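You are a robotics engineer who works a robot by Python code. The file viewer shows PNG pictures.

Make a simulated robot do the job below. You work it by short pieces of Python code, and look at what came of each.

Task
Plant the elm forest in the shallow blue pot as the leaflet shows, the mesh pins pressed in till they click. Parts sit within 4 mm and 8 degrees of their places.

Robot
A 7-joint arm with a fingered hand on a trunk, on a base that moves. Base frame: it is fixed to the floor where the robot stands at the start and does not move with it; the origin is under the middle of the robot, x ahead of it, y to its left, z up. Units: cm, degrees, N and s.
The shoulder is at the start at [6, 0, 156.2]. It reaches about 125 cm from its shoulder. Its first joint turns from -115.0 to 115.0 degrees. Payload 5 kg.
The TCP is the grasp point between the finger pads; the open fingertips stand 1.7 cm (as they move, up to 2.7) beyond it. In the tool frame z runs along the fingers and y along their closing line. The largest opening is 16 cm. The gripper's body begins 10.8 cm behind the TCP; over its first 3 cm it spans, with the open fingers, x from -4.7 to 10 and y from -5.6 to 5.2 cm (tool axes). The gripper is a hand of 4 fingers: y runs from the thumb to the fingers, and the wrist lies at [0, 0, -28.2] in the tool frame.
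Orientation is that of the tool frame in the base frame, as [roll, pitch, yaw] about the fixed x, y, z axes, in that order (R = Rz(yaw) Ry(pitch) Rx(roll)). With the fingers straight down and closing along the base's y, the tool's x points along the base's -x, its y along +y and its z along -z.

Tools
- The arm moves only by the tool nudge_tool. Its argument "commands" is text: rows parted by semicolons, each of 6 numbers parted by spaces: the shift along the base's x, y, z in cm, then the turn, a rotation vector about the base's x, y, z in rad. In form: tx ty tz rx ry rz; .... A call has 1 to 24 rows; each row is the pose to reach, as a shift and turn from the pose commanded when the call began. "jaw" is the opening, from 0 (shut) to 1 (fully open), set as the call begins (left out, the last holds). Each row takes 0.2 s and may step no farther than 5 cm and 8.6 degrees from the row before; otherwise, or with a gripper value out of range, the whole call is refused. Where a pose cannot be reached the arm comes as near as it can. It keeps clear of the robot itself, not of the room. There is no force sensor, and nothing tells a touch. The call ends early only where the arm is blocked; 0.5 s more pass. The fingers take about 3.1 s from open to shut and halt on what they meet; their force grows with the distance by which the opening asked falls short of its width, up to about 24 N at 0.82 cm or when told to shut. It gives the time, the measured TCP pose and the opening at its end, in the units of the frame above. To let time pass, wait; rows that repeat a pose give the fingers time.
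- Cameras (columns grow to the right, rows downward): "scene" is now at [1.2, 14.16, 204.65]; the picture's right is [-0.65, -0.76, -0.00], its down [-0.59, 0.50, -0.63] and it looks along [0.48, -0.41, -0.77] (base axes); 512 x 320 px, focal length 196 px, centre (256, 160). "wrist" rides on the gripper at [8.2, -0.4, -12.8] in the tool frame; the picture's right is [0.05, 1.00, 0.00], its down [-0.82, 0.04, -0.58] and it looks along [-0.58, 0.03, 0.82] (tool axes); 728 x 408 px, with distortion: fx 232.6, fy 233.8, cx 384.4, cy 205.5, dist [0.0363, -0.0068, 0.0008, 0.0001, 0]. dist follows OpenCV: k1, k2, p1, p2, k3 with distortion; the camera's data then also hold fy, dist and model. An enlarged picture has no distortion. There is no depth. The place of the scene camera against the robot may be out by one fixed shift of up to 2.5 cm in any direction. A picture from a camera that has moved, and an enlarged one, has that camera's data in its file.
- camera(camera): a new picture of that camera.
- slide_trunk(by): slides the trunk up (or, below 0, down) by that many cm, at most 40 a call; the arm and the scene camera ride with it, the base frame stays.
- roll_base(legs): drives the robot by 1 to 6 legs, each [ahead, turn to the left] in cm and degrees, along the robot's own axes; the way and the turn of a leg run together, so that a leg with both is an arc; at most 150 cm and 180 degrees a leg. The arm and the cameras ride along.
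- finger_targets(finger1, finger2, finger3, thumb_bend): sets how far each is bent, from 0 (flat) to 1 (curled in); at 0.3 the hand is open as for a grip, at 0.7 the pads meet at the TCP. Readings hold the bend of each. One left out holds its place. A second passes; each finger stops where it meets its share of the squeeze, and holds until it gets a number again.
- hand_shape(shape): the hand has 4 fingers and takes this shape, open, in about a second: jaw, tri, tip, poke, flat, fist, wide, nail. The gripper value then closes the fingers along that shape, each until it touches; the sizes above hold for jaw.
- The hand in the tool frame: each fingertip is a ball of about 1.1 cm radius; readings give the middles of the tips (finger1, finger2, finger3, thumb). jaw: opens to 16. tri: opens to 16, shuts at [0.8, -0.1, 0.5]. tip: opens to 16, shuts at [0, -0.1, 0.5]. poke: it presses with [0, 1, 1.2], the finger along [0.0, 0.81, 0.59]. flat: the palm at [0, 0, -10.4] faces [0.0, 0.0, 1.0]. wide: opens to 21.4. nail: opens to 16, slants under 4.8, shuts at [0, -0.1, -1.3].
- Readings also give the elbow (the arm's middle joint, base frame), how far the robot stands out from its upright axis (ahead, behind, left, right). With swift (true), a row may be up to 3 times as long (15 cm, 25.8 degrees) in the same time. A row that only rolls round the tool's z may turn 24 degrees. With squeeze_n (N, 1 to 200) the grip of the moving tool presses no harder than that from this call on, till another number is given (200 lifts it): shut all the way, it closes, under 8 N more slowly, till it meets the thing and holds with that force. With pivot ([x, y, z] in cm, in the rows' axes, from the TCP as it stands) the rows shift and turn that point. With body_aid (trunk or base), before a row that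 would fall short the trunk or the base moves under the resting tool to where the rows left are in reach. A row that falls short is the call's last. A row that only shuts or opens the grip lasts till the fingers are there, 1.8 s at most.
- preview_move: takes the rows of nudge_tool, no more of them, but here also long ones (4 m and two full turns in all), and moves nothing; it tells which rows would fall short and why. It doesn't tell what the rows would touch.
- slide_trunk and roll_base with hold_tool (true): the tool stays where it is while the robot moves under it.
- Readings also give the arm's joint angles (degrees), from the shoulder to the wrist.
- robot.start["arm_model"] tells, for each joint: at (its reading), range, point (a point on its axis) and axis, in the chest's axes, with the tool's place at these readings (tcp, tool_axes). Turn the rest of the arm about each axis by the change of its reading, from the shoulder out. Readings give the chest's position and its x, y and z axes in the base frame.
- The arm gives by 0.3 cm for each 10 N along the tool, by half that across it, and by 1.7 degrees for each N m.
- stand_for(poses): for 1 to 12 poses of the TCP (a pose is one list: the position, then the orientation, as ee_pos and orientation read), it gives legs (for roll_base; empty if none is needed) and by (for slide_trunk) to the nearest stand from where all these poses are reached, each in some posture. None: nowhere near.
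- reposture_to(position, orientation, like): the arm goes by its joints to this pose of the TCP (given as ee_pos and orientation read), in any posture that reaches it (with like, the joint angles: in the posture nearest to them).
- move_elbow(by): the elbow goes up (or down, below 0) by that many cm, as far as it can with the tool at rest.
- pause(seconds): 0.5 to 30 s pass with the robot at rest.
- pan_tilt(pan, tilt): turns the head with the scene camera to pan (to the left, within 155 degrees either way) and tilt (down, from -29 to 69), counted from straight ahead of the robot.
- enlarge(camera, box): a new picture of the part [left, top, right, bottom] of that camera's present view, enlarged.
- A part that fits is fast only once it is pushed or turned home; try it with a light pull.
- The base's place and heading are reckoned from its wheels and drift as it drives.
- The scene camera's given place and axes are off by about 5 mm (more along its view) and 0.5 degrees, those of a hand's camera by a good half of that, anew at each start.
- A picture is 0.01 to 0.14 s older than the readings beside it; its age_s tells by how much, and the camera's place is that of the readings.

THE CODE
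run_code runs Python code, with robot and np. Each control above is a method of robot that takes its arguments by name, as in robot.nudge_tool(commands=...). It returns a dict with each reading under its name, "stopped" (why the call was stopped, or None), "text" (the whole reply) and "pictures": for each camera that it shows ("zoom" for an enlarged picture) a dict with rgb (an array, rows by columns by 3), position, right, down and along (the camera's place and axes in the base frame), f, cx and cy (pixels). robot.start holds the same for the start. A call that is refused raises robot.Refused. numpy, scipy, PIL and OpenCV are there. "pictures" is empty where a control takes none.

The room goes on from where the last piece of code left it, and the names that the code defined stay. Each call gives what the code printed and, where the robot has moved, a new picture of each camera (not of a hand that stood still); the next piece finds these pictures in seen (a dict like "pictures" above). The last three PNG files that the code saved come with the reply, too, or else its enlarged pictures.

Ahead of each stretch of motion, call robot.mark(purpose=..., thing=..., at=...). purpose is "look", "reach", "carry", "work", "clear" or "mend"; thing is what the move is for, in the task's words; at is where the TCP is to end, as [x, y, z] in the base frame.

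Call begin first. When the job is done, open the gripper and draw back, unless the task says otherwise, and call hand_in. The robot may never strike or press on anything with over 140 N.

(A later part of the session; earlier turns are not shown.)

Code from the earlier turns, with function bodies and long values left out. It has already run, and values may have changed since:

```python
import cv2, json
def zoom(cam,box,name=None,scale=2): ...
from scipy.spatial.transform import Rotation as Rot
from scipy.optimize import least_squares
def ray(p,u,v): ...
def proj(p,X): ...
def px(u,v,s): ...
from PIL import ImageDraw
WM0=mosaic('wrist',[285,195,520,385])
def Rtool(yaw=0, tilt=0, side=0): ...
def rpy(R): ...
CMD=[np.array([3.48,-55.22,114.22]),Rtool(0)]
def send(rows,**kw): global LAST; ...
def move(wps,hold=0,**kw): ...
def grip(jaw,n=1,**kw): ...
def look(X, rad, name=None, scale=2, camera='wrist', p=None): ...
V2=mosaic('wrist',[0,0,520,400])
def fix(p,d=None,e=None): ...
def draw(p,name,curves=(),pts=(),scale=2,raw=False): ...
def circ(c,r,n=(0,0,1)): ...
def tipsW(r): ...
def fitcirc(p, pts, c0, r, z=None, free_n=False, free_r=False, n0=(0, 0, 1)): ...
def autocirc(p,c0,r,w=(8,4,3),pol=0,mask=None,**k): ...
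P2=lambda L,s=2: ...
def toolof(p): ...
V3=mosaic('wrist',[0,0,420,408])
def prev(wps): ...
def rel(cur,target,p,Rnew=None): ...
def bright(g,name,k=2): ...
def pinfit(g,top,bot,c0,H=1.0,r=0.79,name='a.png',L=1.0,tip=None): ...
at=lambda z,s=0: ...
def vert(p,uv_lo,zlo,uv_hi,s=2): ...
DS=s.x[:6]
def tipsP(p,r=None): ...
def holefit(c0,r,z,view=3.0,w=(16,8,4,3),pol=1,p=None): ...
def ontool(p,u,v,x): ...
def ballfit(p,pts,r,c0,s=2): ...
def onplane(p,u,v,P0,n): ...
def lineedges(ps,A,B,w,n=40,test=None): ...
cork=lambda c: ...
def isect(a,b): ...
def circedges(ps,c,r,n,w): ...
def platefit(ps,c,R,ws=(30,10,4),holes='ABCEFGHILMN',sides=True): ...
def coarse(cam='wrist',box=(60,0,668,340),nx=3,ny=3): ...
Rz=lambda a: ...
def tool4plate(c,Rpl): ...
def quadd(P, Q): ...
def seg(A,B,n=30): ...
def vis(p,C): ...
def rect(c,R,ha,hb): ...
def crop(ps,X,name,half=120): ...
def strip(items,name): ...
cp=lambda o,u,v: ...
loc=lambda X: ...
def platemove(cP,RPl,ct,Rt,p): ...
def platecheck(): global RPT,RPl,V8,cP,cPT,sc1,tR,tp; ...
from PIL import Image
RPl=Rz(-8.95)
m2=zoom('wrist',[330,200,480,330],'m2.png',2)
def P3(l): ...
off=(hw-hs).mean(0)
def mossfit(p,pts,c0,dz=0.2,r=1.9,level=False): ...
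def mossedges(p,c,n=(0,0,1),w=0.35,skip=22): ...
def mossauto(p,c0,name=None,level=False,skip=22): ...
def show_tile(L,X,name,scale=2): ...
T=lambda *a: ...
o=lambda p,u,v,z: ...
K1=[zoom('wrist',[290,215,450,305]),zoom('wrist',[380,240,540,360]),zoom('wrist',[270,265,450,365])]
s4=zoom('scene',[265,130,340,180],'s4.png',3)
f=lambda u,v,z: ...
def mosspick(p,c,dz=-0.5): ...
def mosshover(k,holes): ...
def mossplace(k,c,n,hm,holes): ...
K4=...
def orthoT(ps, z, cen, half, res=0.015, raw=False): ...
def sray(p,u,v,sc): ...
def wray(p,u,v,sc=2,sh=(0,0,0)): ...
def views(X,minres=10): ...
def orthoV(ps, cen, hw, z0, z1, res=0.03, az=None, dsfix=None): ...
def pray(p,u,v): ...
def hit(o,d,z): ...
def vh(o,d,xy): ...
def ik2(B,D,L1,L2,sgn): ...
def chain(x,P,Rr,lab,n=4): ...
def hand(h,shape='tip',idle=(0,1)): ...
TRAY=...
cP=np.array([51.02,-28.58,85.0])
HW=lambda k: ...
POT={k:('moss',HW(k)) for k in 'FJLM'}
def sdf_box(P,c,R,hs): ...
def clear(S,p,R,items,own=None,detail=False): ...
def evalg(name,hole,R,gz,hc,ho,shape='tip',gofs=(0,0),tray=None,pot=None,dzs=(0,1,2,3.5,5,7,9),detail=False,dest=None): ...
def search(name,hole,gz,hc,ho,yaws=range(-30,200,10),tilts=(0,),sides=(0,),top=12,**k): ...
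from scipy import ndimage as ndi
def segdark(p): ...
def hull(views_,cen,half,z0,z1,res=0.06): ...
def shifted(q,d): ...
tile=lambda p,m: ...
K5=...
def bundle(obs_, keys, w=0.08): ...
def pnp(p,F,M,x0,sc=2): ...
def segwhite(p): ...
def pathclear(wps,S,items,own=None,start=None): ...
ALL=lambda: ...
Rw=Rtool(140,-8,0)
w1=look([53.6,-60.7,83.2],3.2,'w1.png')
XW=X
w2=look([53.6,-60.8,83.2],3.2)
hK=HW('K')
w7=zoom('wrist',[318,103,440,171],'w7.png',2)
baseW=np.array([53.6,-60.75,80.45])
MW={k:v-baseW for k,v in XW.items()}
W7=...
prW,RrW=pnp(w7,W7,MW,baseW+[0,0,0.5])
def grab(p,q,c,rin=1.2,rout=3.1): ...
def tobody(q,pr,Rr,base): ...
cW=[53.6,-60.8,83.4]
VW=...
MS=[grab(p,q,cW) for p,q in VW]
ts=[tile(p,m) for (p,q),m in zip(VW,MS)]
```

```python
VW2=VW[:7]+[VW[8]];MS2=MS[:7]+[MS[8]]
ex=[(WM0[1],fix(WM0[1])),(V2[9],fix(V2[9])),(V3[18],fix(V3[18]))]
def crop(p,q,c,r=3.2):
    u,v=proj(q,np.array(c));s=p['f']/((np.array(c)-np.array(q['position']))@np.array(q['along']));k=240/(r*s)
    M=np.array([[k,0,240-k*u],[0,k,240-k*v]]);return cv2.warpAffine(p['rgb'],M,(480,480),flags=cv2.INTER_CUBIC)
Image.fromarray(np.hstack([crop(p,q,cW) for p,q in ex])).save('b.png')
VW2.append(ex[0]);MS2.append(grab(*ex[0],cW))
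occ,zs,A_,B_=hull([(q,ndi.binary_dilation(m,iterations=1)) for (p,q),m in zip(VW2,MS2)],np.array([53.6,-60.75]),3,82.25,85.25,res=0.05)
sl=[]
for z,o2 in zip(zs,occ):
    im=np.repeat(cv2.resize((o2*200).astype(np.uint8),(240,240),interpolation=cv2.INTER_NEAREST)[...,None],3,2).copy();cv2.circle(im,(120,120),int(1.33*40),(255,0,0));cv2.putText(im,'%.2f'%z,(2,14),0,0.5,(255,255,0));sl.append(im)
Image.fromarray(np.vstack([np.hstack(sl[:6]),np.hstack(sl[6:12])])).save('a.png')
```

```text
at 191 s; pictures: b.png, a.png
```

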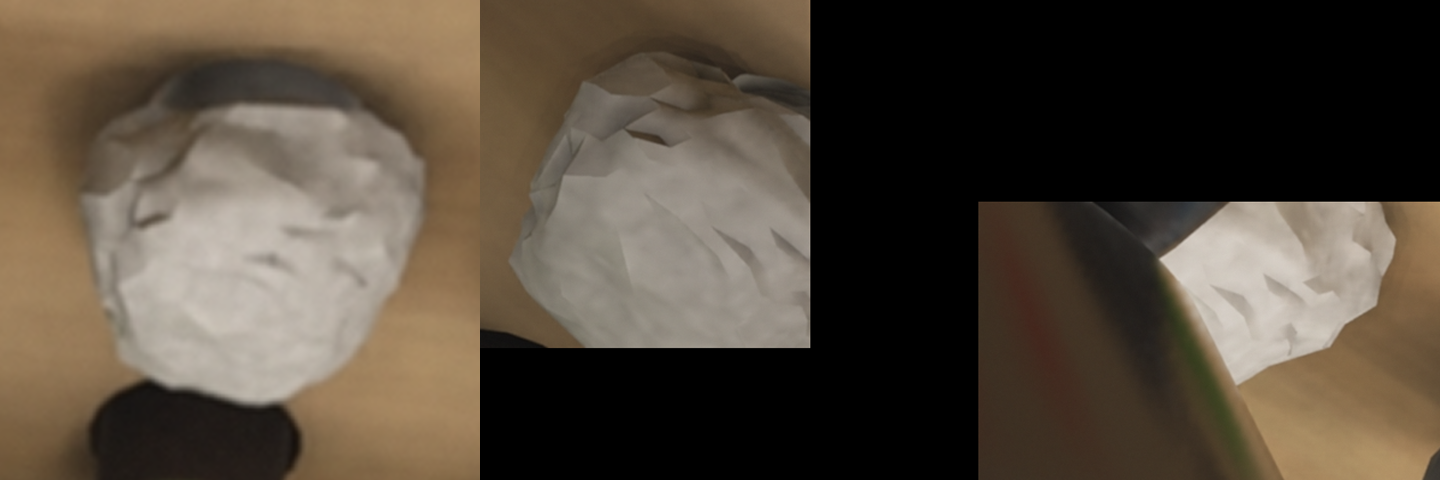

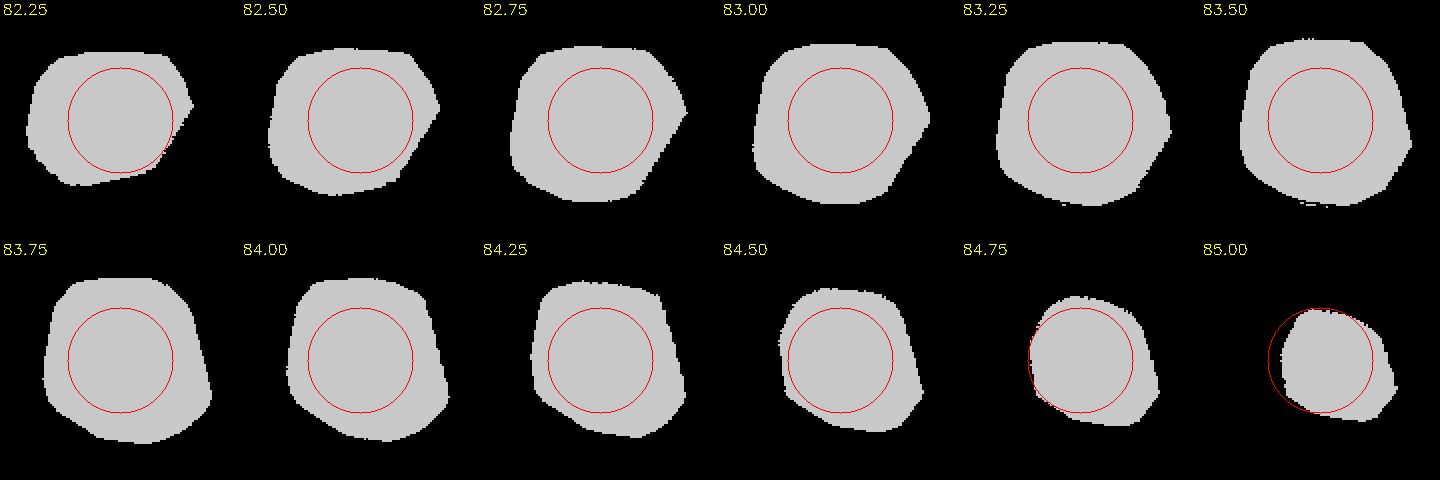

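```python
from scipy.spatial import ConvexHull
Z3=np.broadcast_to(zs[:,None,None],occ.shape)
PB=(np.array([53.6,-60.75,0])+A_[None,...,None]*RPl[:,0]+B_[None,...,None]*RPl[:,1]+Z3[...,None]*np.array([0,0,1.]))[occ]-baseW
e_=np.linalg.norm((PB-[0,0,3.0])/[2.55,2.55,1.65],axis=1);PB=PB[e_<1]
PB=np.vstack([PB[ConvexHull(PB).vertices],list(MW.values())]);HB_=ConvexHull(PB)
tri_=PB[HB_.simplices];ar=np.linalg.norm(np.cross(tri_[:,1]-tri_[:,0],tri_[:,2]-tri_[:,0]),axis=1)
rs=np.random.RandomState(1);ii=rs.choice(len(ar),30000,p=ar/ar.sum());w_=rs.dirichlet([1,1,1],30000);SURF=np.einsum('ij,ijk->ik',w_,tri_[ii])
def pinch(S,c,d,r=0.95):
    o=[]
    for s in (1,-1):
        q=S-c;a=q@(s*d);l2=(q*q).sum(1)-a*a;m=l2<r*r;t=a[m]+np.sqrt(r*r-l2[m]);i=t.argmax();o.append((S[m][i],(c+s*d*t[i]-S[m][i])/r,t[i]))
    L=o[0][0]-o[1][0];L/=np.linalg.norm(L)
    return np.degrees(np.arccos(o[0][1]@L)),np.degrees(np.arccos(-o[1][1]@L)),o[0][2]+o[1][2]-2*r,o[0][2]-o[1][2]
def pinchrob(S,c,R,e=0.2):
    v=[pinch(S,c+R@np.array([dx,0,dz]),R[:,1]) for dx,dz in ((0,0),(e,0),(-e,0),(0,e),(0,-e))]
    return round(float(np.mean([max(x[:2]) for x in v])),1),round(float(max(max(x[:2]) for x in v)),1),round(float(v[0][2]),2)
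print('first try',pinchrob(SURF+baseW,np.array([53.6,-60.83,83.3]),Rw))
for y in range(-40,140,10):
    print(y,'upright',[pinchrob(SURF+baseW,np.array([53.6,-60.75,z]),Rtool(y)) for z in (83.2,83.5)],'leaning',[pinchrob(SURF@RrW.T+prW,prW+RrW@[0,0,h],Rtool(y)) for h in (2.7,3.0)])
```

```text
first try (31.5, 37.6, 4.73)
-40 upright [(35.3, 39.2, 4.67), (26.8, 34.0, 4.77)] leaning [(23.5, 26.4, 3.86), (23.2, 24.5, 3.93)]
-30 upright [(31.1, 36.9, 4.55), (29.2, 32.2, 4.61)] leaning [(30.8, 34.9, 4.03), (21.9, 32.7, 4.1)]
-20 upright [(19.7, 24.3, 4.45), (20.6, 25.4, 4.41)] leaning [(17.1, 24.7, 4.24), (12.7, 15.0, 4.22)]
-10 upright [(14.6, 17.5, 4.39), (16.0, 21.7, 4.29)] leaning [(20.8, 22.8, 4.37), (20.8, 23.0, 4.31)]
0 upright [(17.7, 21.3, 4.41), (21.4, 25.9, 4.3)] leaning [(15.5, 24.7, 4.52), (24.3, 30.7, 4.47)]
10 upright [(15.1, 20.3, 4.5), (22.6, 29.9, 4.46)] leaning [(9.3, 14.8, 4.53), (13.9, 24.2, 4.52)]
20 upright [(8.0, 16.3, 4.53), (15.8, 24.7, 4.52)] leaning [(14.4, 16.1, 4.53), (18.6, 29.2, 4.54)]
30 upright [(17.4, 25.1, 4.47), (25.7, 33.2, 4.42)] leaning [(17.9, 20.6, 4.55), (22.6, 26.4, 4.58)]
40 upright [(18.4, 22.3, 4.36), (24.5, 27.9, 4.31)] leaning [(12.4, 16.1, 4.52), (15.3, 24.6, 4.55)]
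50 upright [(15.6, 20.7, 4.32), (18.8, 20.5, 4.29)] leaning [(15.0, 21.3, 4.42), (12.5, 14.6, 4.46)]
60 upright [(20.4, 22.8, 4.24), (16.6, 21.2, 4.26)] leaning [(20.9, 28.0, 4.27), (16.9, 20.1, 4.3)]
70 upright [(18.4, 19.8, 4.16), (16.8, 19.3, 4.21)] leaning [(22.9, 29.6, 4.14), (12.9, 19.5, 4.19)]
80 upright [(13.5, 14.6, 4.1), (9.8, 14.9, 4.18)] leaning [(25.6, 27.9, 4.11), (21.5, 26.5, 4.18)]
90 upright [(17.0, 21.0, 4.18), (10.7, 16.0, 4.25)] leaning [(24.7, 26.7, 4.12), (24.0, 27.0, 4.18)]
100 upright [(15.5, 16.1, 4.26), (13.9, 15.0, 4.35)] leaning [(24.6, 26.5, 4.18), (25.5, 31.0, 4.18)]
110 upright [(16.4, 19.1, 4.37), (13.0, 20.8, 4.46)] leaning [(22.3, 24.7, 4.12), (25.2, 29.2, 4.1)]
120 upright [(22.0, 29.4, 4.5), (12.2, 18.8, 4.56)] leaning [(20.3, 28.2, 3.98), (25.2, 30.1, 3.99)]
130 upright [(26.7, 34.0, 4.59), (16.1, 19.7, 4.67)] leaning [(16.1, 17.9, 3.85), (16.3, 19.6, 3.89)]
at 191 s; pictures: none, as the robot has not moved
```

```python
gW=prW+RrW@[0,0,2.78];print(gW)
TRAY['white']=([(2.2,0.5,2.6,0),(1.5,2.6,3.5,0)],[gW[0],gW[1],81.65]);TRAY['lantern']=('lantern',[52.55,-67.2,81.65])
dRw=Rz(-0.6)@RrW.T
for y in (4,8,12,16):
    for t in (-8,0,8):
        for s in (0,4):
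            R=Rtool(y,t,s);pt=gW-R@[0,-0.15,0.48]
            a=min(clear(hand(2.8,'tip',(0,)),pt+[0,0,z],R,ALL(),'white',True)[0] for z in (0,1,2,4,6));b=clear(hand(2.05),pt,R,{k:v for k,v in ALL().items() if k!='white'},None,True)[0]
            R2=dRw@R;p2=hK+[0,0,2.78-1.8+0.55]-R2@[0,-0.15,0.48]
            c_=clear(hand(2.6),p2,R2,POT,None,True)[:2]
            print(y,t,s,a,b,'place',c_)
```

```text
[ 54.57561243 -60.87312614  83.50542132]
4 -8 0 (-0.26, 'lantern', 1) (-0.09, 's2', 4) place [(-0.01, 'L', 1), (0.24, 'pot', 1)]
4 -8 4 (-0.42, 'lantern', 1) (-0.12, 's2', 4) place [(-0.1, 'L', 1), (-0.0, 'pot', 1)]
4 0 0 (-0.54, 'lantern', 1) (-0.2, 'lantern', 1) place [(-0.03, 'L', 1), (0.24, 'pot', 1)]
4 0 4 (-0.69, 'lantern', 1) (-0.36, 'lantern', 1) place [(-0.15, 'L', 1), (0.01, 'pot', 1)]
4 8 0 (-0.82, 'lantern', 1) (-0.46, 'lantern', 1) place [(-0.11, 'L', 1), (0.23, 'pot', 1)]
4 8 4 (-0.96, 'lantern', 1) (-0.6, 'lantern', 1) place [(-0.2, 'L', 1), (0.02, 'pot', 1)]
8 -8 0 (-0.31, 's3', 1) (-0.18, 's3', 1) place [(0.23, 'L', 1), (0.36, 'J', 2)]
8 -8 4 (-0.38, 's3', 1) (-0.27, 's3', 1) place [(0.13, 'pot', 1), (0.17, 'L', 1)]
8 0 0 (-0.23, 'lantern', 1) (0.04, 'lantern', 1) place [(0.22, 'L', 1), (0.35, 'J', 2)]
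8 0 4 (-0.34, 'lantern', 1) (-0.08, 'lantern', 1) place [(0.12, 'L', 1), (0.14, 'pot', 1)]
8 8 0 (-0.54, 'lantern', 1) (-0.24, 'lantern', 1) place [(0.13, 'L', 1), (0.35, 'J', 2)]
8 8 4 (-0.61, 'lantern', 1) (-0.34, 'lantern', 1) place [(0.07, 'L', 1), (0.15, 'pot', 1)]
12 -8 0 (-0.75, 's3', 1) (-0.58, 's3', 1) place [(0.3, 'pot', 2), (0.47, 'J', 2)]
12 -8 4 (-0.8, 's3', 1) (-0.68, 's3', 1) place [(0.26, 'pot', 1), (0.45, 'L', 1)]
12 0 0 (0.09, 's3', 1) (0.2, 's3', 1) place [(0.3, 'pot', 2), (0.46, 'J', 2)]
12 0 4 (-0.0, 's3', 1) (0.07, 's3', 1) place [(0.27, 'pot', 1), (0.39, 'L', 1)]
12 8 0 (-0.22, 'lantern', 1) (0.01, 'lantern', 1) place [(0.31, 'pot', 2), (0.39, 'L', 1)]
12 8 4 (-0.26, 'lantern', 1) (-0.07, 'lantern', 1) place [(0.28, 'pot', 1), (0.34, 'L', 1)]
16 -8 0 (-1.15, 's3', 1) (-0.93, 's3', 1) place [(0.17, 'pot', 2), (0.62, 'J', 2)]
16 -8 4 (-1.27, 's3', 1) (-1.1, 's3', 1) place [(0.38, 'pot', 1), (0.72, 'L', 1)]
16 0 0 (-0.36, 's3', 1) (-0.21, 's3', 1) place [(0.17, 'pot', 2), (0.61, 'J', 2)]
16 0 4 (-0.5, 's3', 1) (-0.38, 's3', 1) place [(0.4, 'pot', 1), (0.67, 'L', 1)]
16 8 0 (0.12, 'lantern', 1) (0.28, 'lantern', 1) place [(0.18, 'pot', 2), (0.61, 'J', 2)]
16 8 4 (0.11, 'lantern', 1) (0.2, 'lantern', 1) place [(0.39, 'pot', 2), (0.62, 'L', 1)]
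at 191 s; pictures: none, as the robot has not moved
```

```python
Rw2=Rtool(12,0,-1.5)
print(pinchrob(SURF@RrW.T+prW,gW,Rw2))
pt=gW-Rw2@[0,-0.15,0.48];p0=CMD[0].copy()
wps=[([50.0,-60.5,93.5],Rtool(100,-4,0),2.0,1.5),([50.0,-60.5,93.5],Rtool(40,0,0),2.0,1.5),(pt+[-1.2,0.3,7],Rw2,2.0,1.0),(pt+[0,0,3.2],Rw2,1.8)]
pathclear(wps,hand(2.8,'tip',(0,)),ALL())
t=prev(wps)
```

```text
(8.1, 14.2, 4.54)
19 rows [('s3', (0.7, 1, 18)), ('s1', (2.3, 1, 0)), ('s2', (2.85, 1, 2)), ('G', (3.41, 3, 15))]
19 every row is in reach
fingertips at the last pose, as now bent (base frame): [[49.0, -49.2, 88.2], [54.3, -59.6, 86.4], [54.9, -47.9, 88.2], [54.9, -62.5, 86.8]]
at 191 s; pictures: scene, wrist
```

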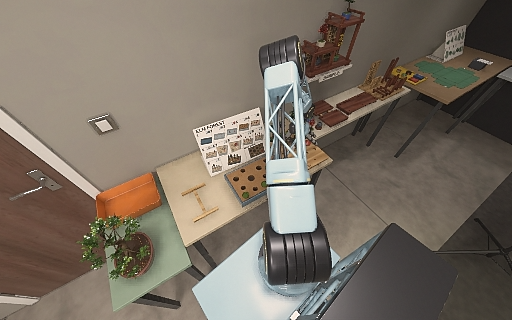

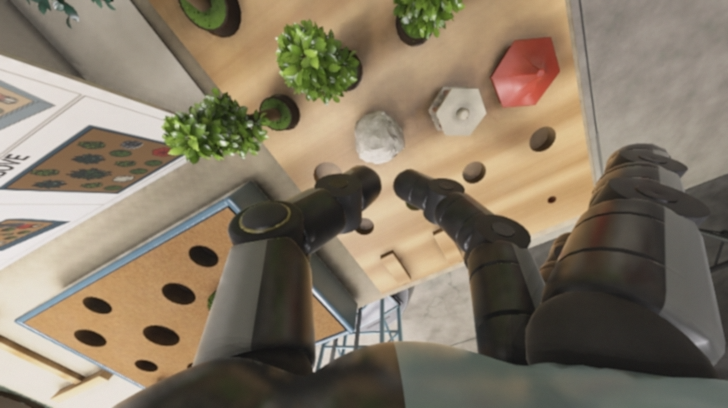

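```python
robot.mark(purpose="mend", thing="white rock", at=[float(v) for v in pt.round(2)])
r=move(wps,jaw=0.35)
w8=look(gW-[0.3,0,0.3],3.2,'w8.png');print(toolof(w8)[0])
```

```text
t 195.6 pos [54.68, -60.6, 87.22] ori [-178.5, 0.0, -168.0] gap 5.38 stopped None
 tips [[2.95, 12.38, -1.37], [-0.01, 3.83, 0.8], [-2.98, 12.46, -1.42], [-0.07, -4.13, 0.35]] bend [0.01, 0.56, 0.01, 0.56] q [22.1, 74.8, -49.2, 81.4, -115.4, -52.7, -11.6] chest [0.2, 0.02, 130.29]
 cmd [ 54.54 -60.71  87.18] err [0.14 0.11 0.04] [-0. -0. -0.]
[ 54.74745281 -60.56873938  87.15455947]
at 196 s; pictures: scene, wrist, w8.png
```

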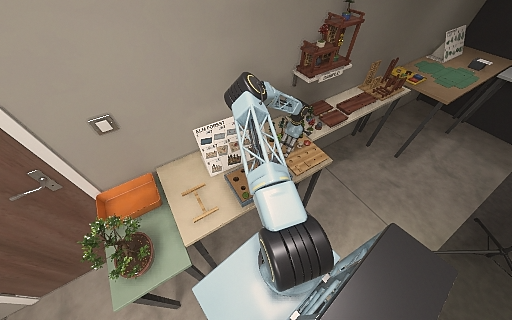

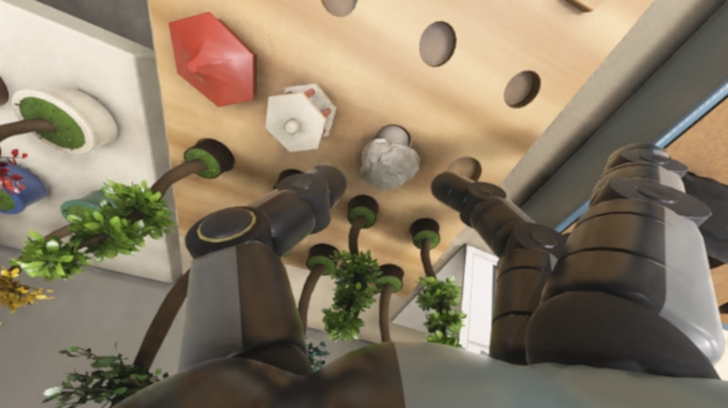

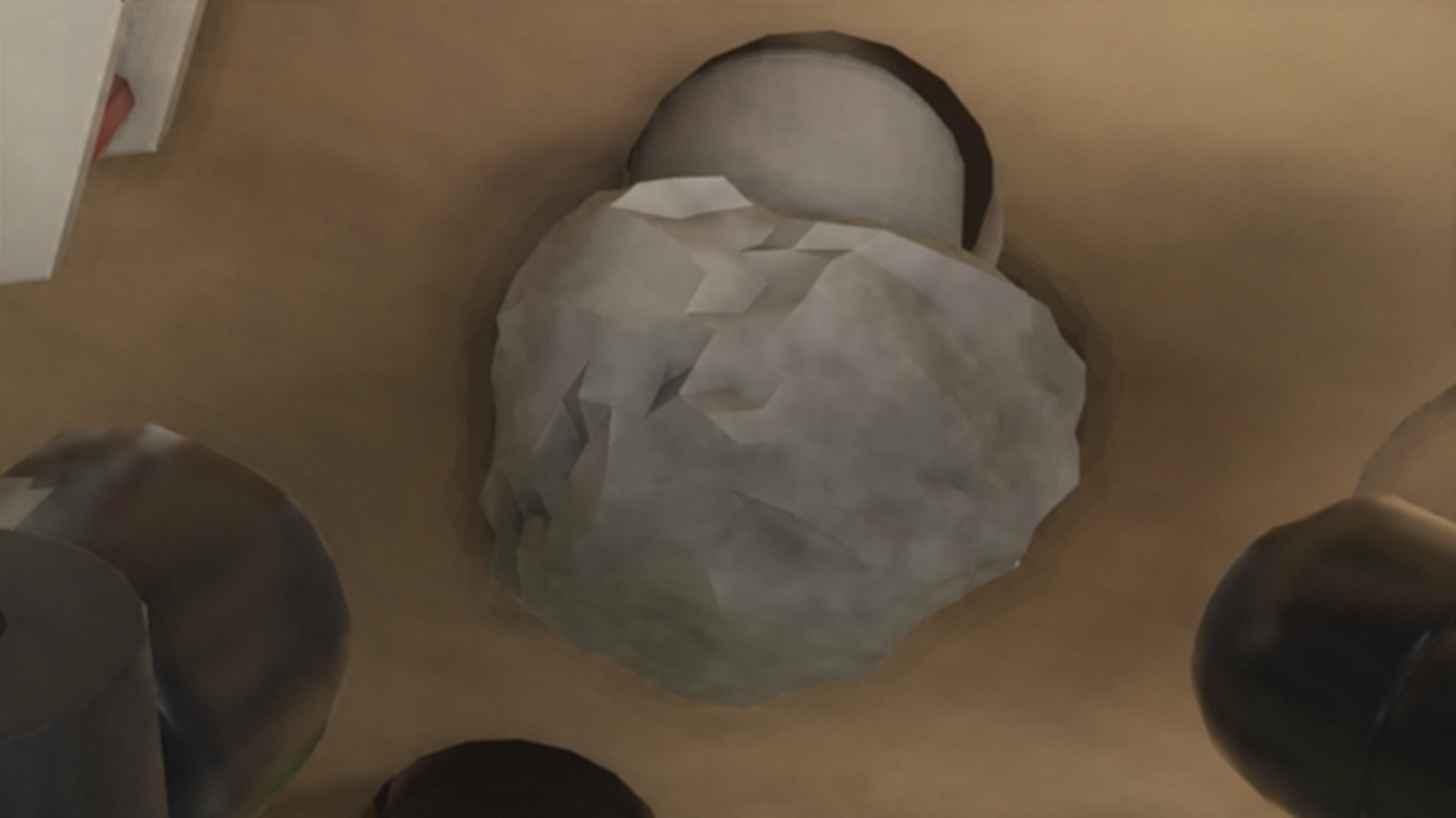

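```python
ch8,_,rr,e=fitcirc(w8,P2([(629,165),(662,100),(710,62),(770,35),(830,31),(890,47),(945,85),(985,135),(1001,195),(1001,250)]),[53.6,-60.7,81.65],1.53,z=81.65,free_r=True);print(ch8,rr,e)
wz=zoom('wrist',[400,10,560,115]);
for c0 in ([47.65,-53.07,81.65],[46.68,-59.65,81.65]): print(autocirc(wz,c0,1.177,z=81.65,w=(20,8,3),pol=1,free_r=True)[::2])
draw(w8,'a.png',[circ(prW,1.33,RrW[:,2]),circ(prW+1.8*RrW[:,2],1.33,RrW[:,2])],[prW+RrW@v for v in MW.values()])
im=Image.open('a.png');d=ImageDraw.Draw(im)
for k,v in MW.items(): d.text(tuple((proj(fix(w8),prW+RrW@v)+0.5)*2+4),k,fill=(255,255,0))
uv=(proj(fix(w8),SURF@RrW.T+prW)+0.5)*2;h_=cv2.convexHull(uv.astype(np.float32))[:,0];d.line([tuple(a) for a in h_]+[tuple(h_[0])],fill=(0,255,0))
im.save('a.png')
```

```text
[ 53.7393394 -60.7166564  81.65     ] 1.5349739852687039 0.0079641531071446
(array([ 47.74301242, -53.11070546,  81.65      ]), np.float64(1.1853714392022499))
(array([ 46.80043026, -59.74358202,  81.65      ]), np.float64(1.1874280634202272))
at 196 s; pictures: a.png
```

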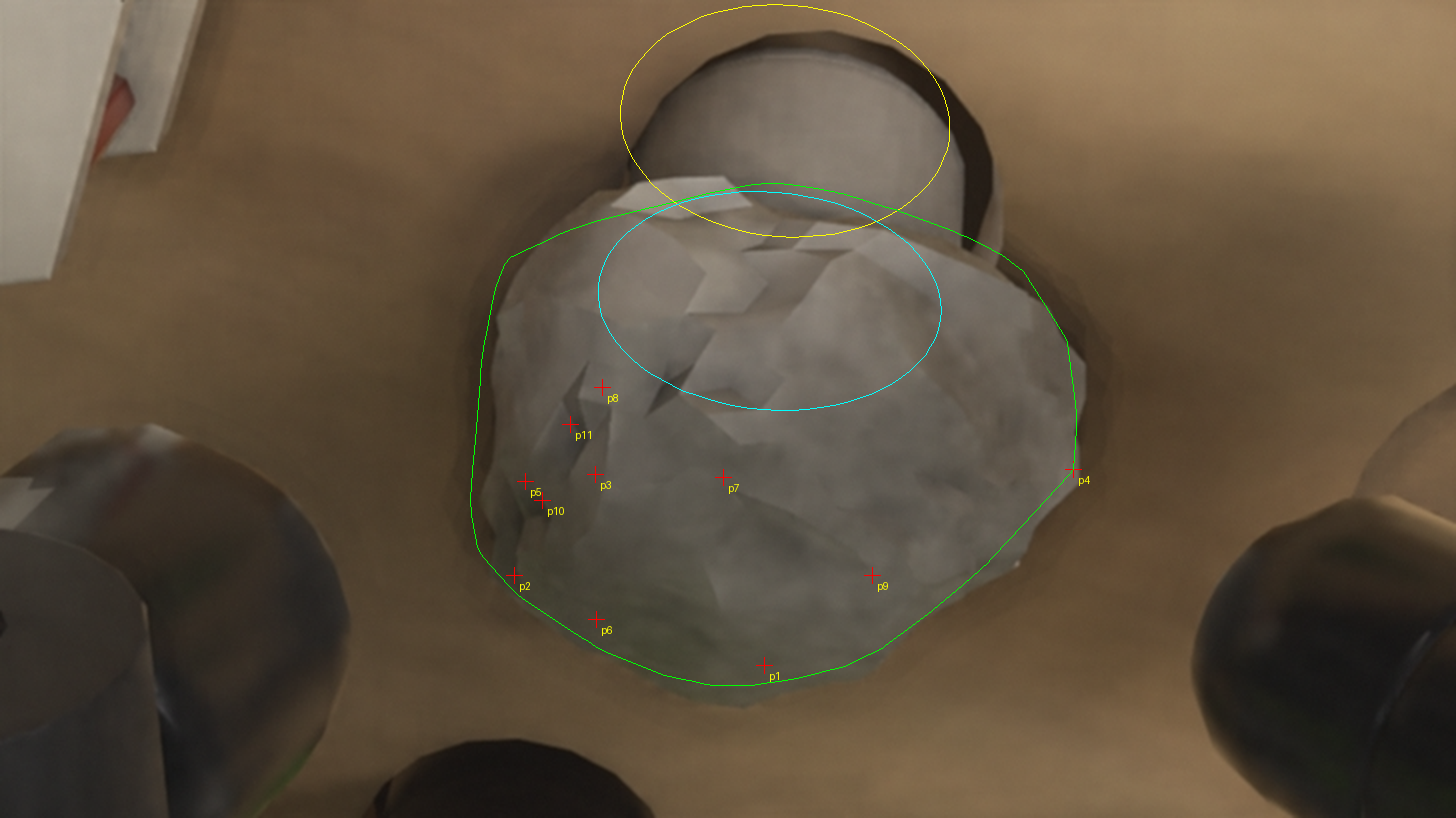

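```python
baseW2=np.array([53.48,-60.67,80.45]);MW2={k:v-baseW2 for k,v in XW.items()};SURF2=SURF+baseW-baseW2
W8=dict(p8=(610,405),p11=(578,442),p10=(547,518),p2=(521,598),p7=(735,492),p4=(1079,482))
ks=list(W8);d_=np.array([px(*W8[k],2) for k in ks])
f=lambda s:np.r_[(proj(fix(w8),np.array([prW+RrW@MW[k] for k in ks])+s)-d_).ravel(),s[2]*20]
sh=least_squares(f,np.zeros(3));print(sh.x.round(2),np.abs(sh.fun).mean().round(2))
g8=gW+sh.x;print(g8,((proj(fix(w8),g8)+0.5)*2).round(0),pinch(SURF@RrW.T+prW,gW,Rw2[:,1]))
tgt=g8-Rw2@[0,-0.1,0.48]
pn,Rn=rel(toolof(w8)[0],tgt,w8);print(pn)
r=move([(pn+[0,0,1.6],None,1.5),(pn,None,0.8)])
w9=look(g8-[0.3,0,0.3],3.2,'w9.png');print(toolof(w9)[0])
```

```text
[0.09 0.08 0.04] 0.94
[ 54.66845191 -60.79497781  83.54935921] [767. 429.] (np.float64(6.1703260145118035), np.float64(4.5762804058194115), np.float64(4.5408872122865915), np.float64(0.29142513183416563))
[ 54.43942663 -60.83033074  84.05334785]
t 196.9 pos [54.46, -60.94, 84.09] ori [-178.4, 0.1, -168.0] gap 5.38 stopped None
 tips [[2.95, 12.38, -1.37], [-0.01, 3.83, 0.8], [-2.98, 12.46, -1.42], [-0.07, -4.13, 0.35]] bend [0.01, 0.56, 0.01, 0.56] q [23.1, 77.2, -48.0, 79.9, -114.1, -51.3, -12.0] chest [0.19, 0.01, 130.29]
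 cmd [ 54.44 -60.83  84.05] err [ 0.02 -0.11  0.04] [-0.08 -0.12 -0.  ]
[ 54.4873731  -60.88780844  84.06824304]
at 197 s; pictures: scene, wrist, w9.png
```

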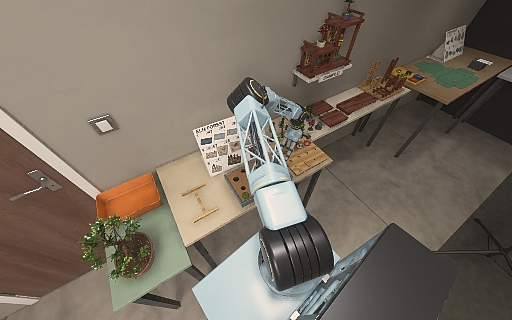

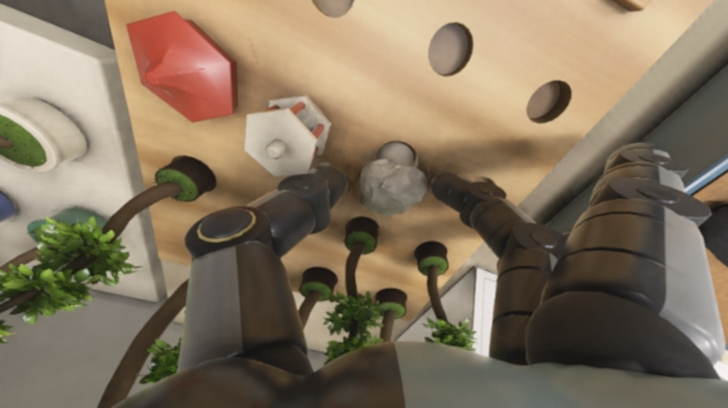

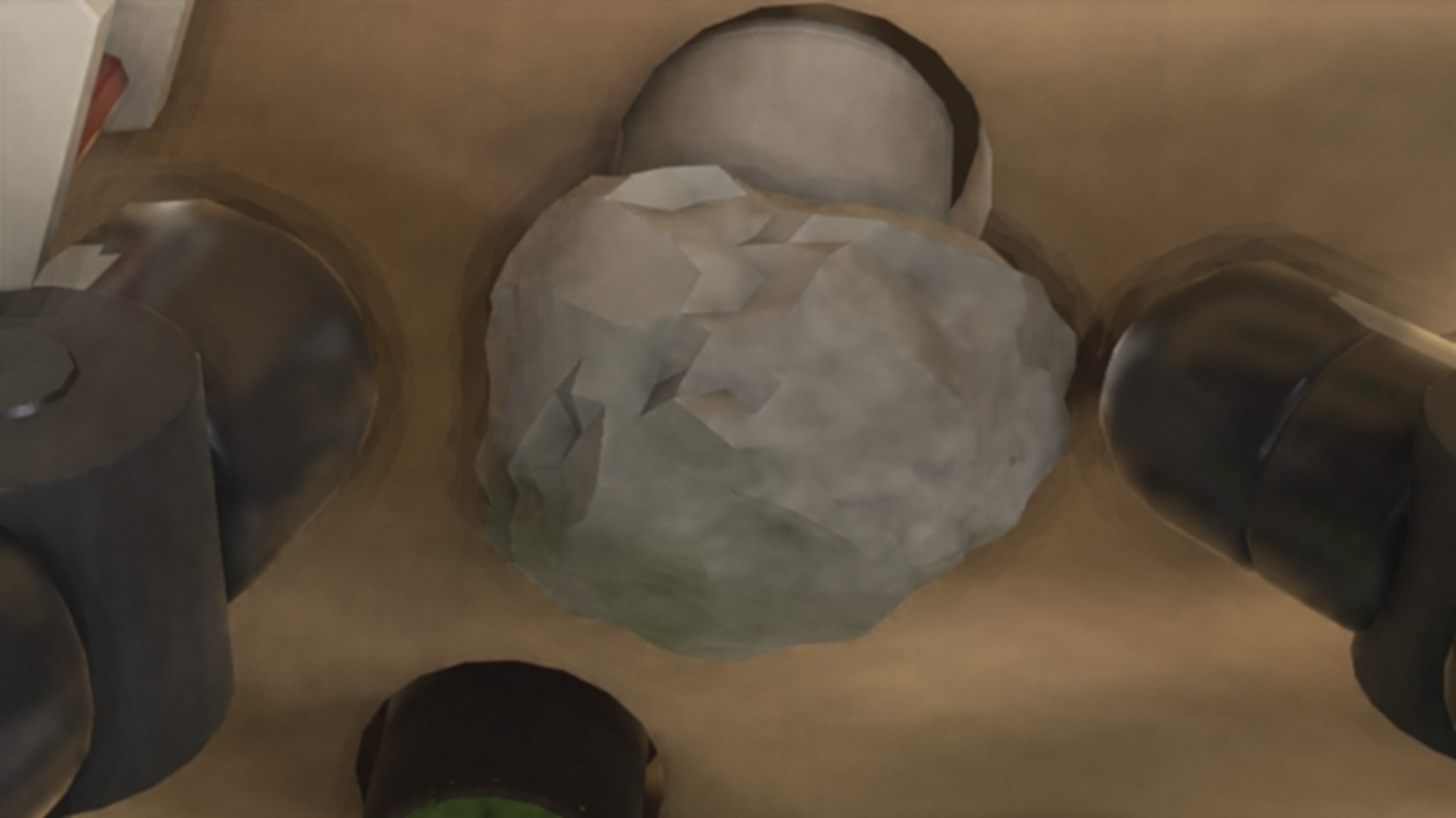

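```python
pn=CMD[0]+Rw2@[0,0.25,0]+[0,0,-0.15]
r=send([(pn,Rw2)])
r=grip(0.0,n=3,squeeze_n=5)
w10=look(g8-[0.3,0,0.3],3.2,'w10.png');print(toolof(w10)[0])
```

```text
t 197.5 pos [54.46, -60.65, 83.99] ori [-178.4, 0.1, -168.0] gap 5.38 stopped None
 tips [[2.95, 12.38, -1.37], [-0.01, 3.83, 0.8], [-2.98, 12.46, -1.42], [-0.07, -4.13, 0.35]] bend [0.01, 0.56, 0.01, 0.56] q [22.8, 77.1, -47.9, 80.4, -113.9, -51.0, -12.2] chest [0.19, -0.0, 130.29]
 cmd [ 54.39 -60.59  83.9 ] err [ 0.07 -0.06  0.09] [-0.08 -0.12 -0.  ]
t 199.0 pos [54.47, -60.64, 83.94] ori [-178.4, 0.1, -168.0] gap 3.99 stopped None
 tips [[3.0, 11.07, -0.42], [0.01, 2.97, 0.56], [-3.0, 11.13, -0.4], [0.0, -3.44, 0.36]] bend [0.13, 0.6, 0.13, 0.6] q [22.9, 77.1, -47.9, 80.4, -113.9, -51.0, -12.2] chest [0.2, 0.01, 130.29]
 cmd [ 54.39 -60.59  83.9 ] err [ 0.08 -0.05  0.04] [-0.08 -0.12 -0.  ]
[ 54.50002951 -60.56779855  83.83334134]
at 199 s; pictures: scene, wrist, w10.png
```

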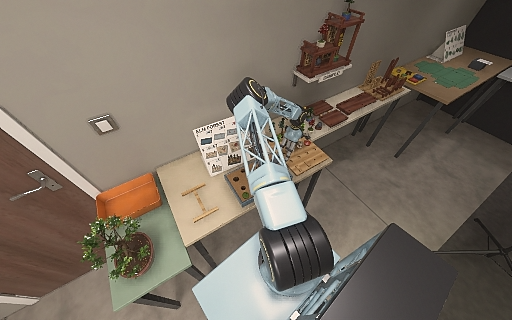

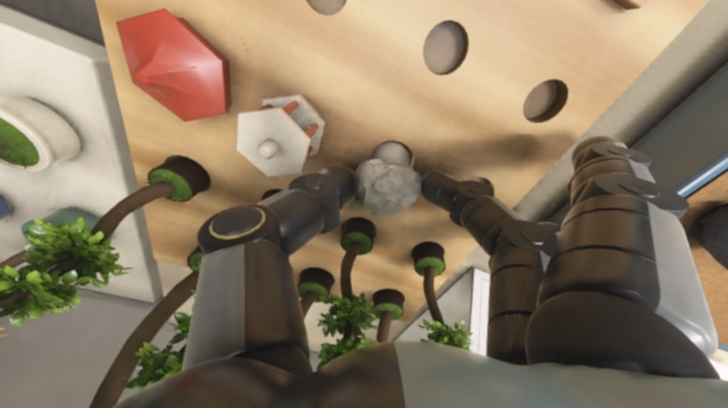

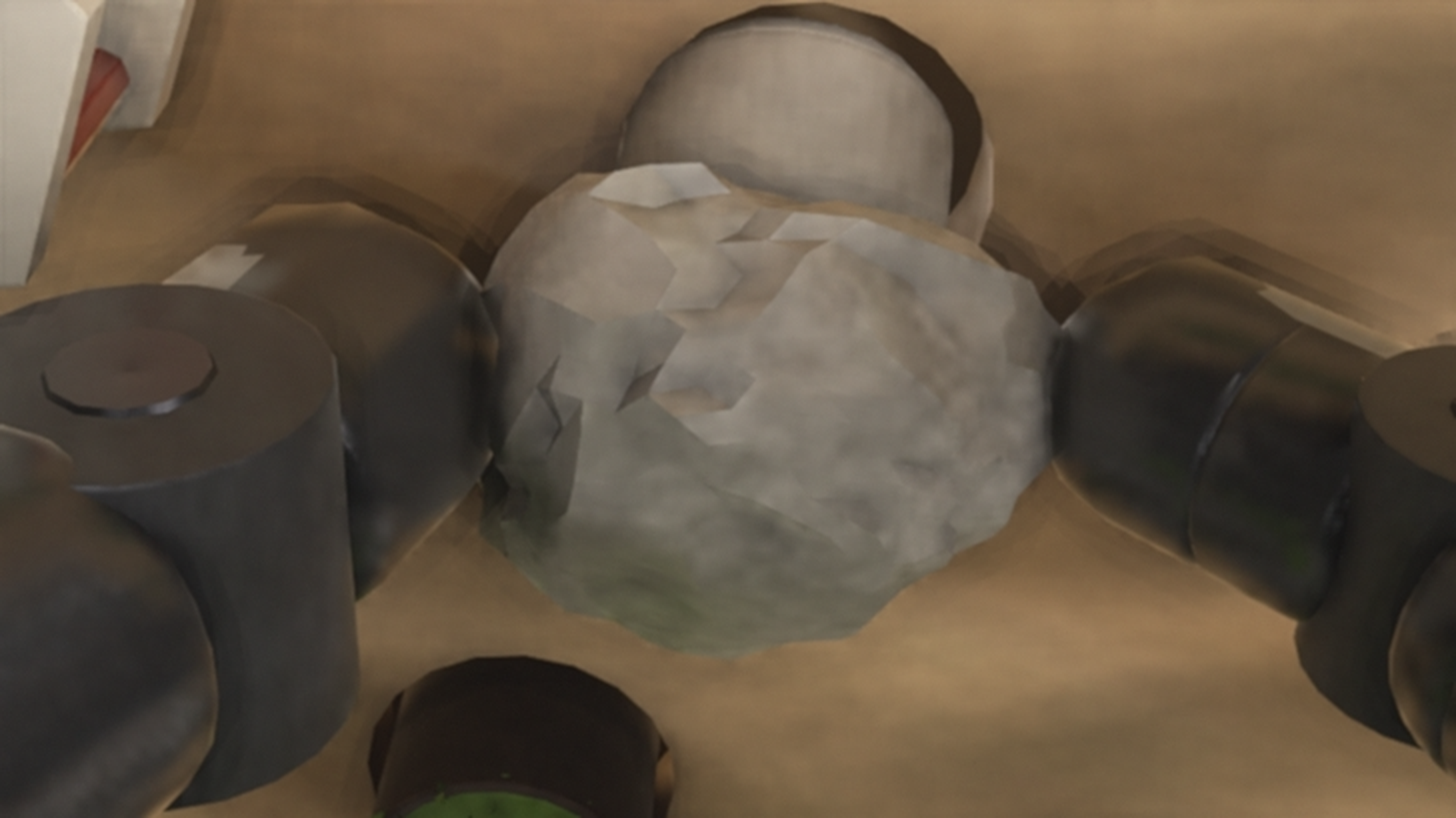

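```python
tp3,tR3=toolof(w10);p0=CMD[0].copy()
r=move([(p0+[0.3,0.05,0.9],None,0.33),(p0+[0.3,0.05,2.0],None,0.55)])
tp,tR=toolof(robot.camera(camera='wrist')['pictures']['wrist'])
w11=look(tp+tR@tR3.T@(g8-[0.3,0,0.3]-tp3),3.2,'w11.png')
```

```text
t 200.4 pos [54.6, -60.54, 85.96] ori [-178.4, 0.1, -168.0] gap 4.0 stopped None
 tips [[3.01, 9.86, 0.23], [0.01, 2.97, 0.56], [-3.03, 9.87, 0.14], [0.0, -3.44, 0.36]] bend [0.23, 0.6, 0.23, 0.6] q [22.3, 75.7, -48.7, 81.0, -114.6, -52.0, -11.9] chest [0.19, 0.01, 130.29]
 cmd [ 54.69 -60.54  85.9 ] err [-0.09 -0.    0.06] [-0.08 -0.12 -0.  ]
at 200 s; pictures: scene, wrist, w11.png
```

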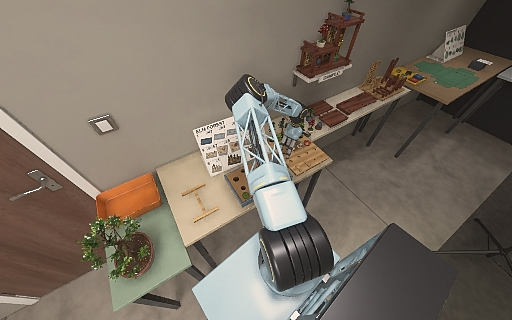

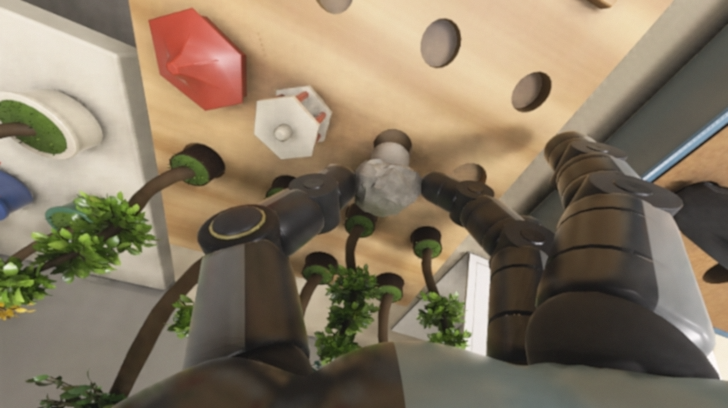

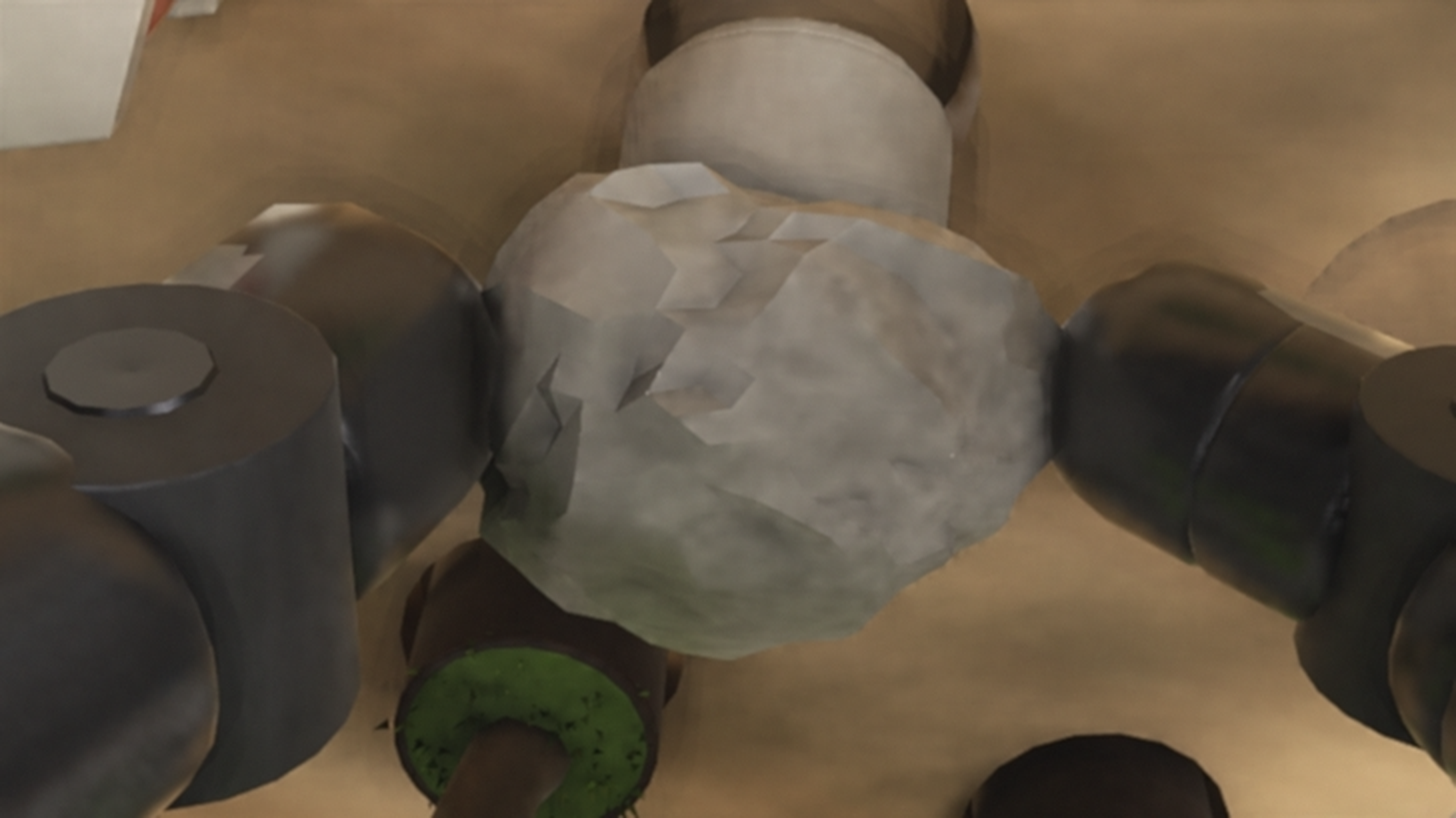

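```python
def pegfit(p,x0,R0,r,arcs=(),sides=(),feats={},M={},wR=3.0,wP=0.3,sc=2,verbose=True):
    q=fix(p);O=np.array(q['position']);s_=p['f']/np.linalg.norm(x0-O)
    A=[(h,np.array([ray(q,*px(u,v,sc))[1] for u,v in pts])) for h,pts in arcs]
    Sd=np.array([ray(q,*px(u,v,sc))[1] for u,v in sides]) if len(sides) else None
    def f(x):
        R=Rot.from_rotvec(x[3:]).as_matrix()@R0;c=x[:3];n=R[:,2];o=[]
        for h,D in A:
            cc=c+h*n;X=O+D*(((cc-O)@n)/(D@n))[:,None];o+=list((np.linalg.norm(X-cc,axis=1)-r)*np.abs(D@n)/0.015)
        if Sd is not None:
            m=np.cross(Sd,n);m/=np.linalg.norm(m,axis=1)[:,None];o+=list((np.abs(m@(c-O))-r)/0.015)
        for k,uv in feats.items(): o+=list((proj(q,c+R@M[k])-px(*uv,sc))/s_/0.03)
        return np.r_[o,np.degrees(x[3:])/wR,(x[:3]-x0)/wP]
    s=least_squares(f,np.r_[x0,0,0,0],loss='soft_l1');R=Rot.from_rotvec(s.x[3:]).as_matrix()@R0
    if verbose: print('peg',s.x[:3].round(3),'d',(s.x[:3]-x0).round(2),'axis',R[:,2].round(3),'rpy',rpy(R).round(1),'res',np.abs(s.fun[:-6]).mean().round(2))
    return s.x[:3],R
pr7,Rr7=pnp(w7,W7,MW2,baseW2+[0,0,0.5]);print(rpy(Rr7))
x9,R9=pegfit(w9,pr7+[0.1,0,0],Rr7,1.33,arcs=[(0.2,[(624,125),(650,78),(750,28),(800,27),(850,36),(912,68),(946,108)])],sides=[(622,145),(620,170),(954,150),(950,205)],feats=dict(p8=(605,406),p11=(581,428),p7=(731,488)),M=MW2)
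x11,R11=pegfit(w11,x9+[0.13,0,2],R9,1.33,arcs=[(0.2,[(627,120),(650,74),(750,28),(800,26),(850,36),(912,68),(946,110)])],sides=[(624,140),(621,163),(952,150),(948,220)],feats=dict(p8=(581,402),p11=(559,428),p7=(709,484)),M=MW2)
tp,tR=toolof(w11);IH=(tR.T@(x11-tp),tR.T@R11)
Rk=Rz(-0.6)@IH[1].T;print(rpy(Rk))
pk=hK+[0,0,0.6]-Rk@IH[0];print(pk)
Sx=np.vstack([hand(2.05),np.r_[IH[0]+IH[1]@[0,0,1.0],1.6,7],np.r_[IH[0]+IH[1]@[0,0,3.0],2.3,7]])
B={k:v for k,v in ALL().items() if k!='white'}
p0=CMD[0].copy();Rh=Rot.from_rotvec(Rot.from_matrix(Rk@CMD[1].T).as_rotvec()*0.25).as_matrix()@CMD[1]
wps=[(p0+[-0.8,0.2,2.5],None,1.3,1),([45.5,-57.5,91],Rh,2.6,1.5),([43.5,-44,91.5],Rk,3.2,1.5),(pk+[-0.5,-4,2.2],Rk,3.6,1.5),(pk,Rk,1.6)]
pathclear(wps,Sx,B);t=prev(wps)
print(clear(hand(2.6),pk-[0,0,2.4],Rk,B,None,True))
```

```text
pnp res px 1.09 pos [ 53.13 -60.99  81.13] rot [ -7.5  28.7 -11. ]
[-11.14849617  27.59816677 -13.9681467 ]
peg [ 53.296 -60.952  81.172] d [0.07 0.03 0.04] axis [0.423 0.078 0.903] rpy [-10.2  23.5 -13.9] res 0.73
peg [ 53.451 -60.874  82.997] d [ 0.02  0.08 -0.17] axis [0.422 0.065 0.904] rpy [ -8.7  23.9 -11.9] res 0.48
[-176.86657824   25.39430872 -158.32318012]
[ 45.16312166 -21.21565124  88.57788021]
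18 rows [('pot', (0.0, 7, 17)), ('L', (0.56, 7, 15)), ('s3', (0.64, 1, 0)), ('M', (1.2, 7, 12)), ('G', (1.49, 3, 3))]
18 every row is in reach
fingertips at the last pose, as now bent (base frame): [[39.3, -12.9, 86.6], [44.3, -18.4, 87.9], [44.3, -10.9, 89.2], [46.5, -24.4, 88.4]]
[(-0.57, 'pot', 2), (-0.01, 'J', 2), (0.13, 'L', 1), (2.9, 'table', 3)]
at 200 s; pictures: scene, wrist
```

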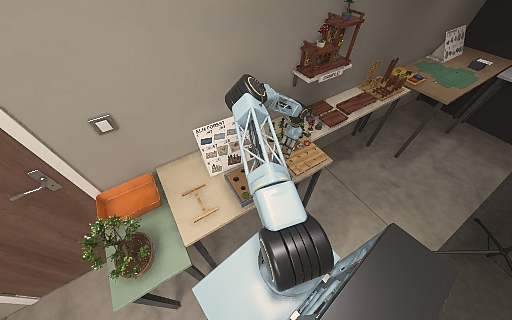

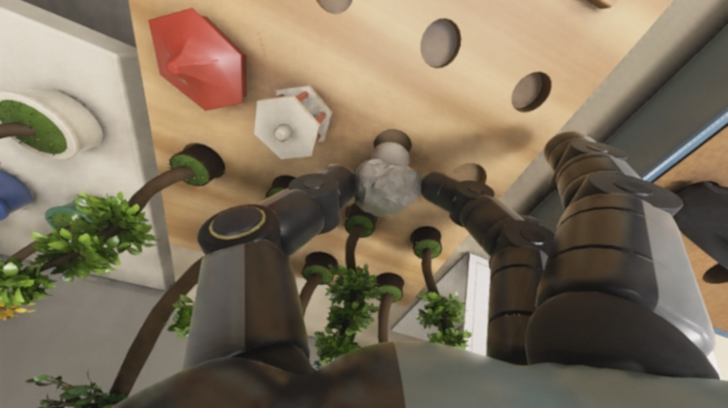

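```python
robot.mark(purpose="carry", thing="white rock", at=[45.15,-21.2,86.8])
R11b=Rot.from_rotvec(np.radians(1.5)*tR[:,1]).as_matrix()@R11;print(R11b[:,2])
IH=(tR.T@(x11-tp)+0,tR.T@R11b);Rk=Rz(-0.6)@IH[1].T;pk=hK+[0,0,0.55]-Rk@IH[0]
wps=[(p0+[-0.8,0.2,2.5],None,1.3,1),([45.5,-57.5,91],Rh,2.4,1.5),([43.5,-44,91.8],Rk,3.0,1.5),(pk+[-0.5,-3.5,2.8],Rk,3.2,1.5),(pk,Rk,1.5)]
r=move(wps)
w12=look(hK+[0,0,1.8],3.0,'w12.png')
V=coarse(box=(60,60,600,340),nx=3,ny=3);c1,R1=platefit(V,cP,RPl,ws=(30,10,4),holes='ABCDEHI')
```

```text
[0.44538405 0.06973904 0.89261947]
t 204.8 pos [45.09, -21.13, 88.45] ori [-177.0, 26.6, -158.4] gap 4.0 stopped None
 tips [[2.96, 10.09, 0.2], [0.01, 2.97, 0.56], [-2.95, 10.04, 0.23], [0.0, -3.44, 0.36]] bend [0.23, 0.6, 0.23, 0.6] q [17.4, 53.6, -24.9, 141.5, -53.8, -49.9, -91.2] chest [0.21, 0.04, 130.29]
 cmd [ 45.09 -21.24  88.53] err [ 0.    0.11 -0.08] [ 0.04  0.33 -0.09]
plate [ 50.994 -28.592  85.11 ] rpy [ 0.07 -0.16 -8.91] n 280 med 0.011 inl 1.0
at 205 s; pictures: scene, wrist, w12.png
```

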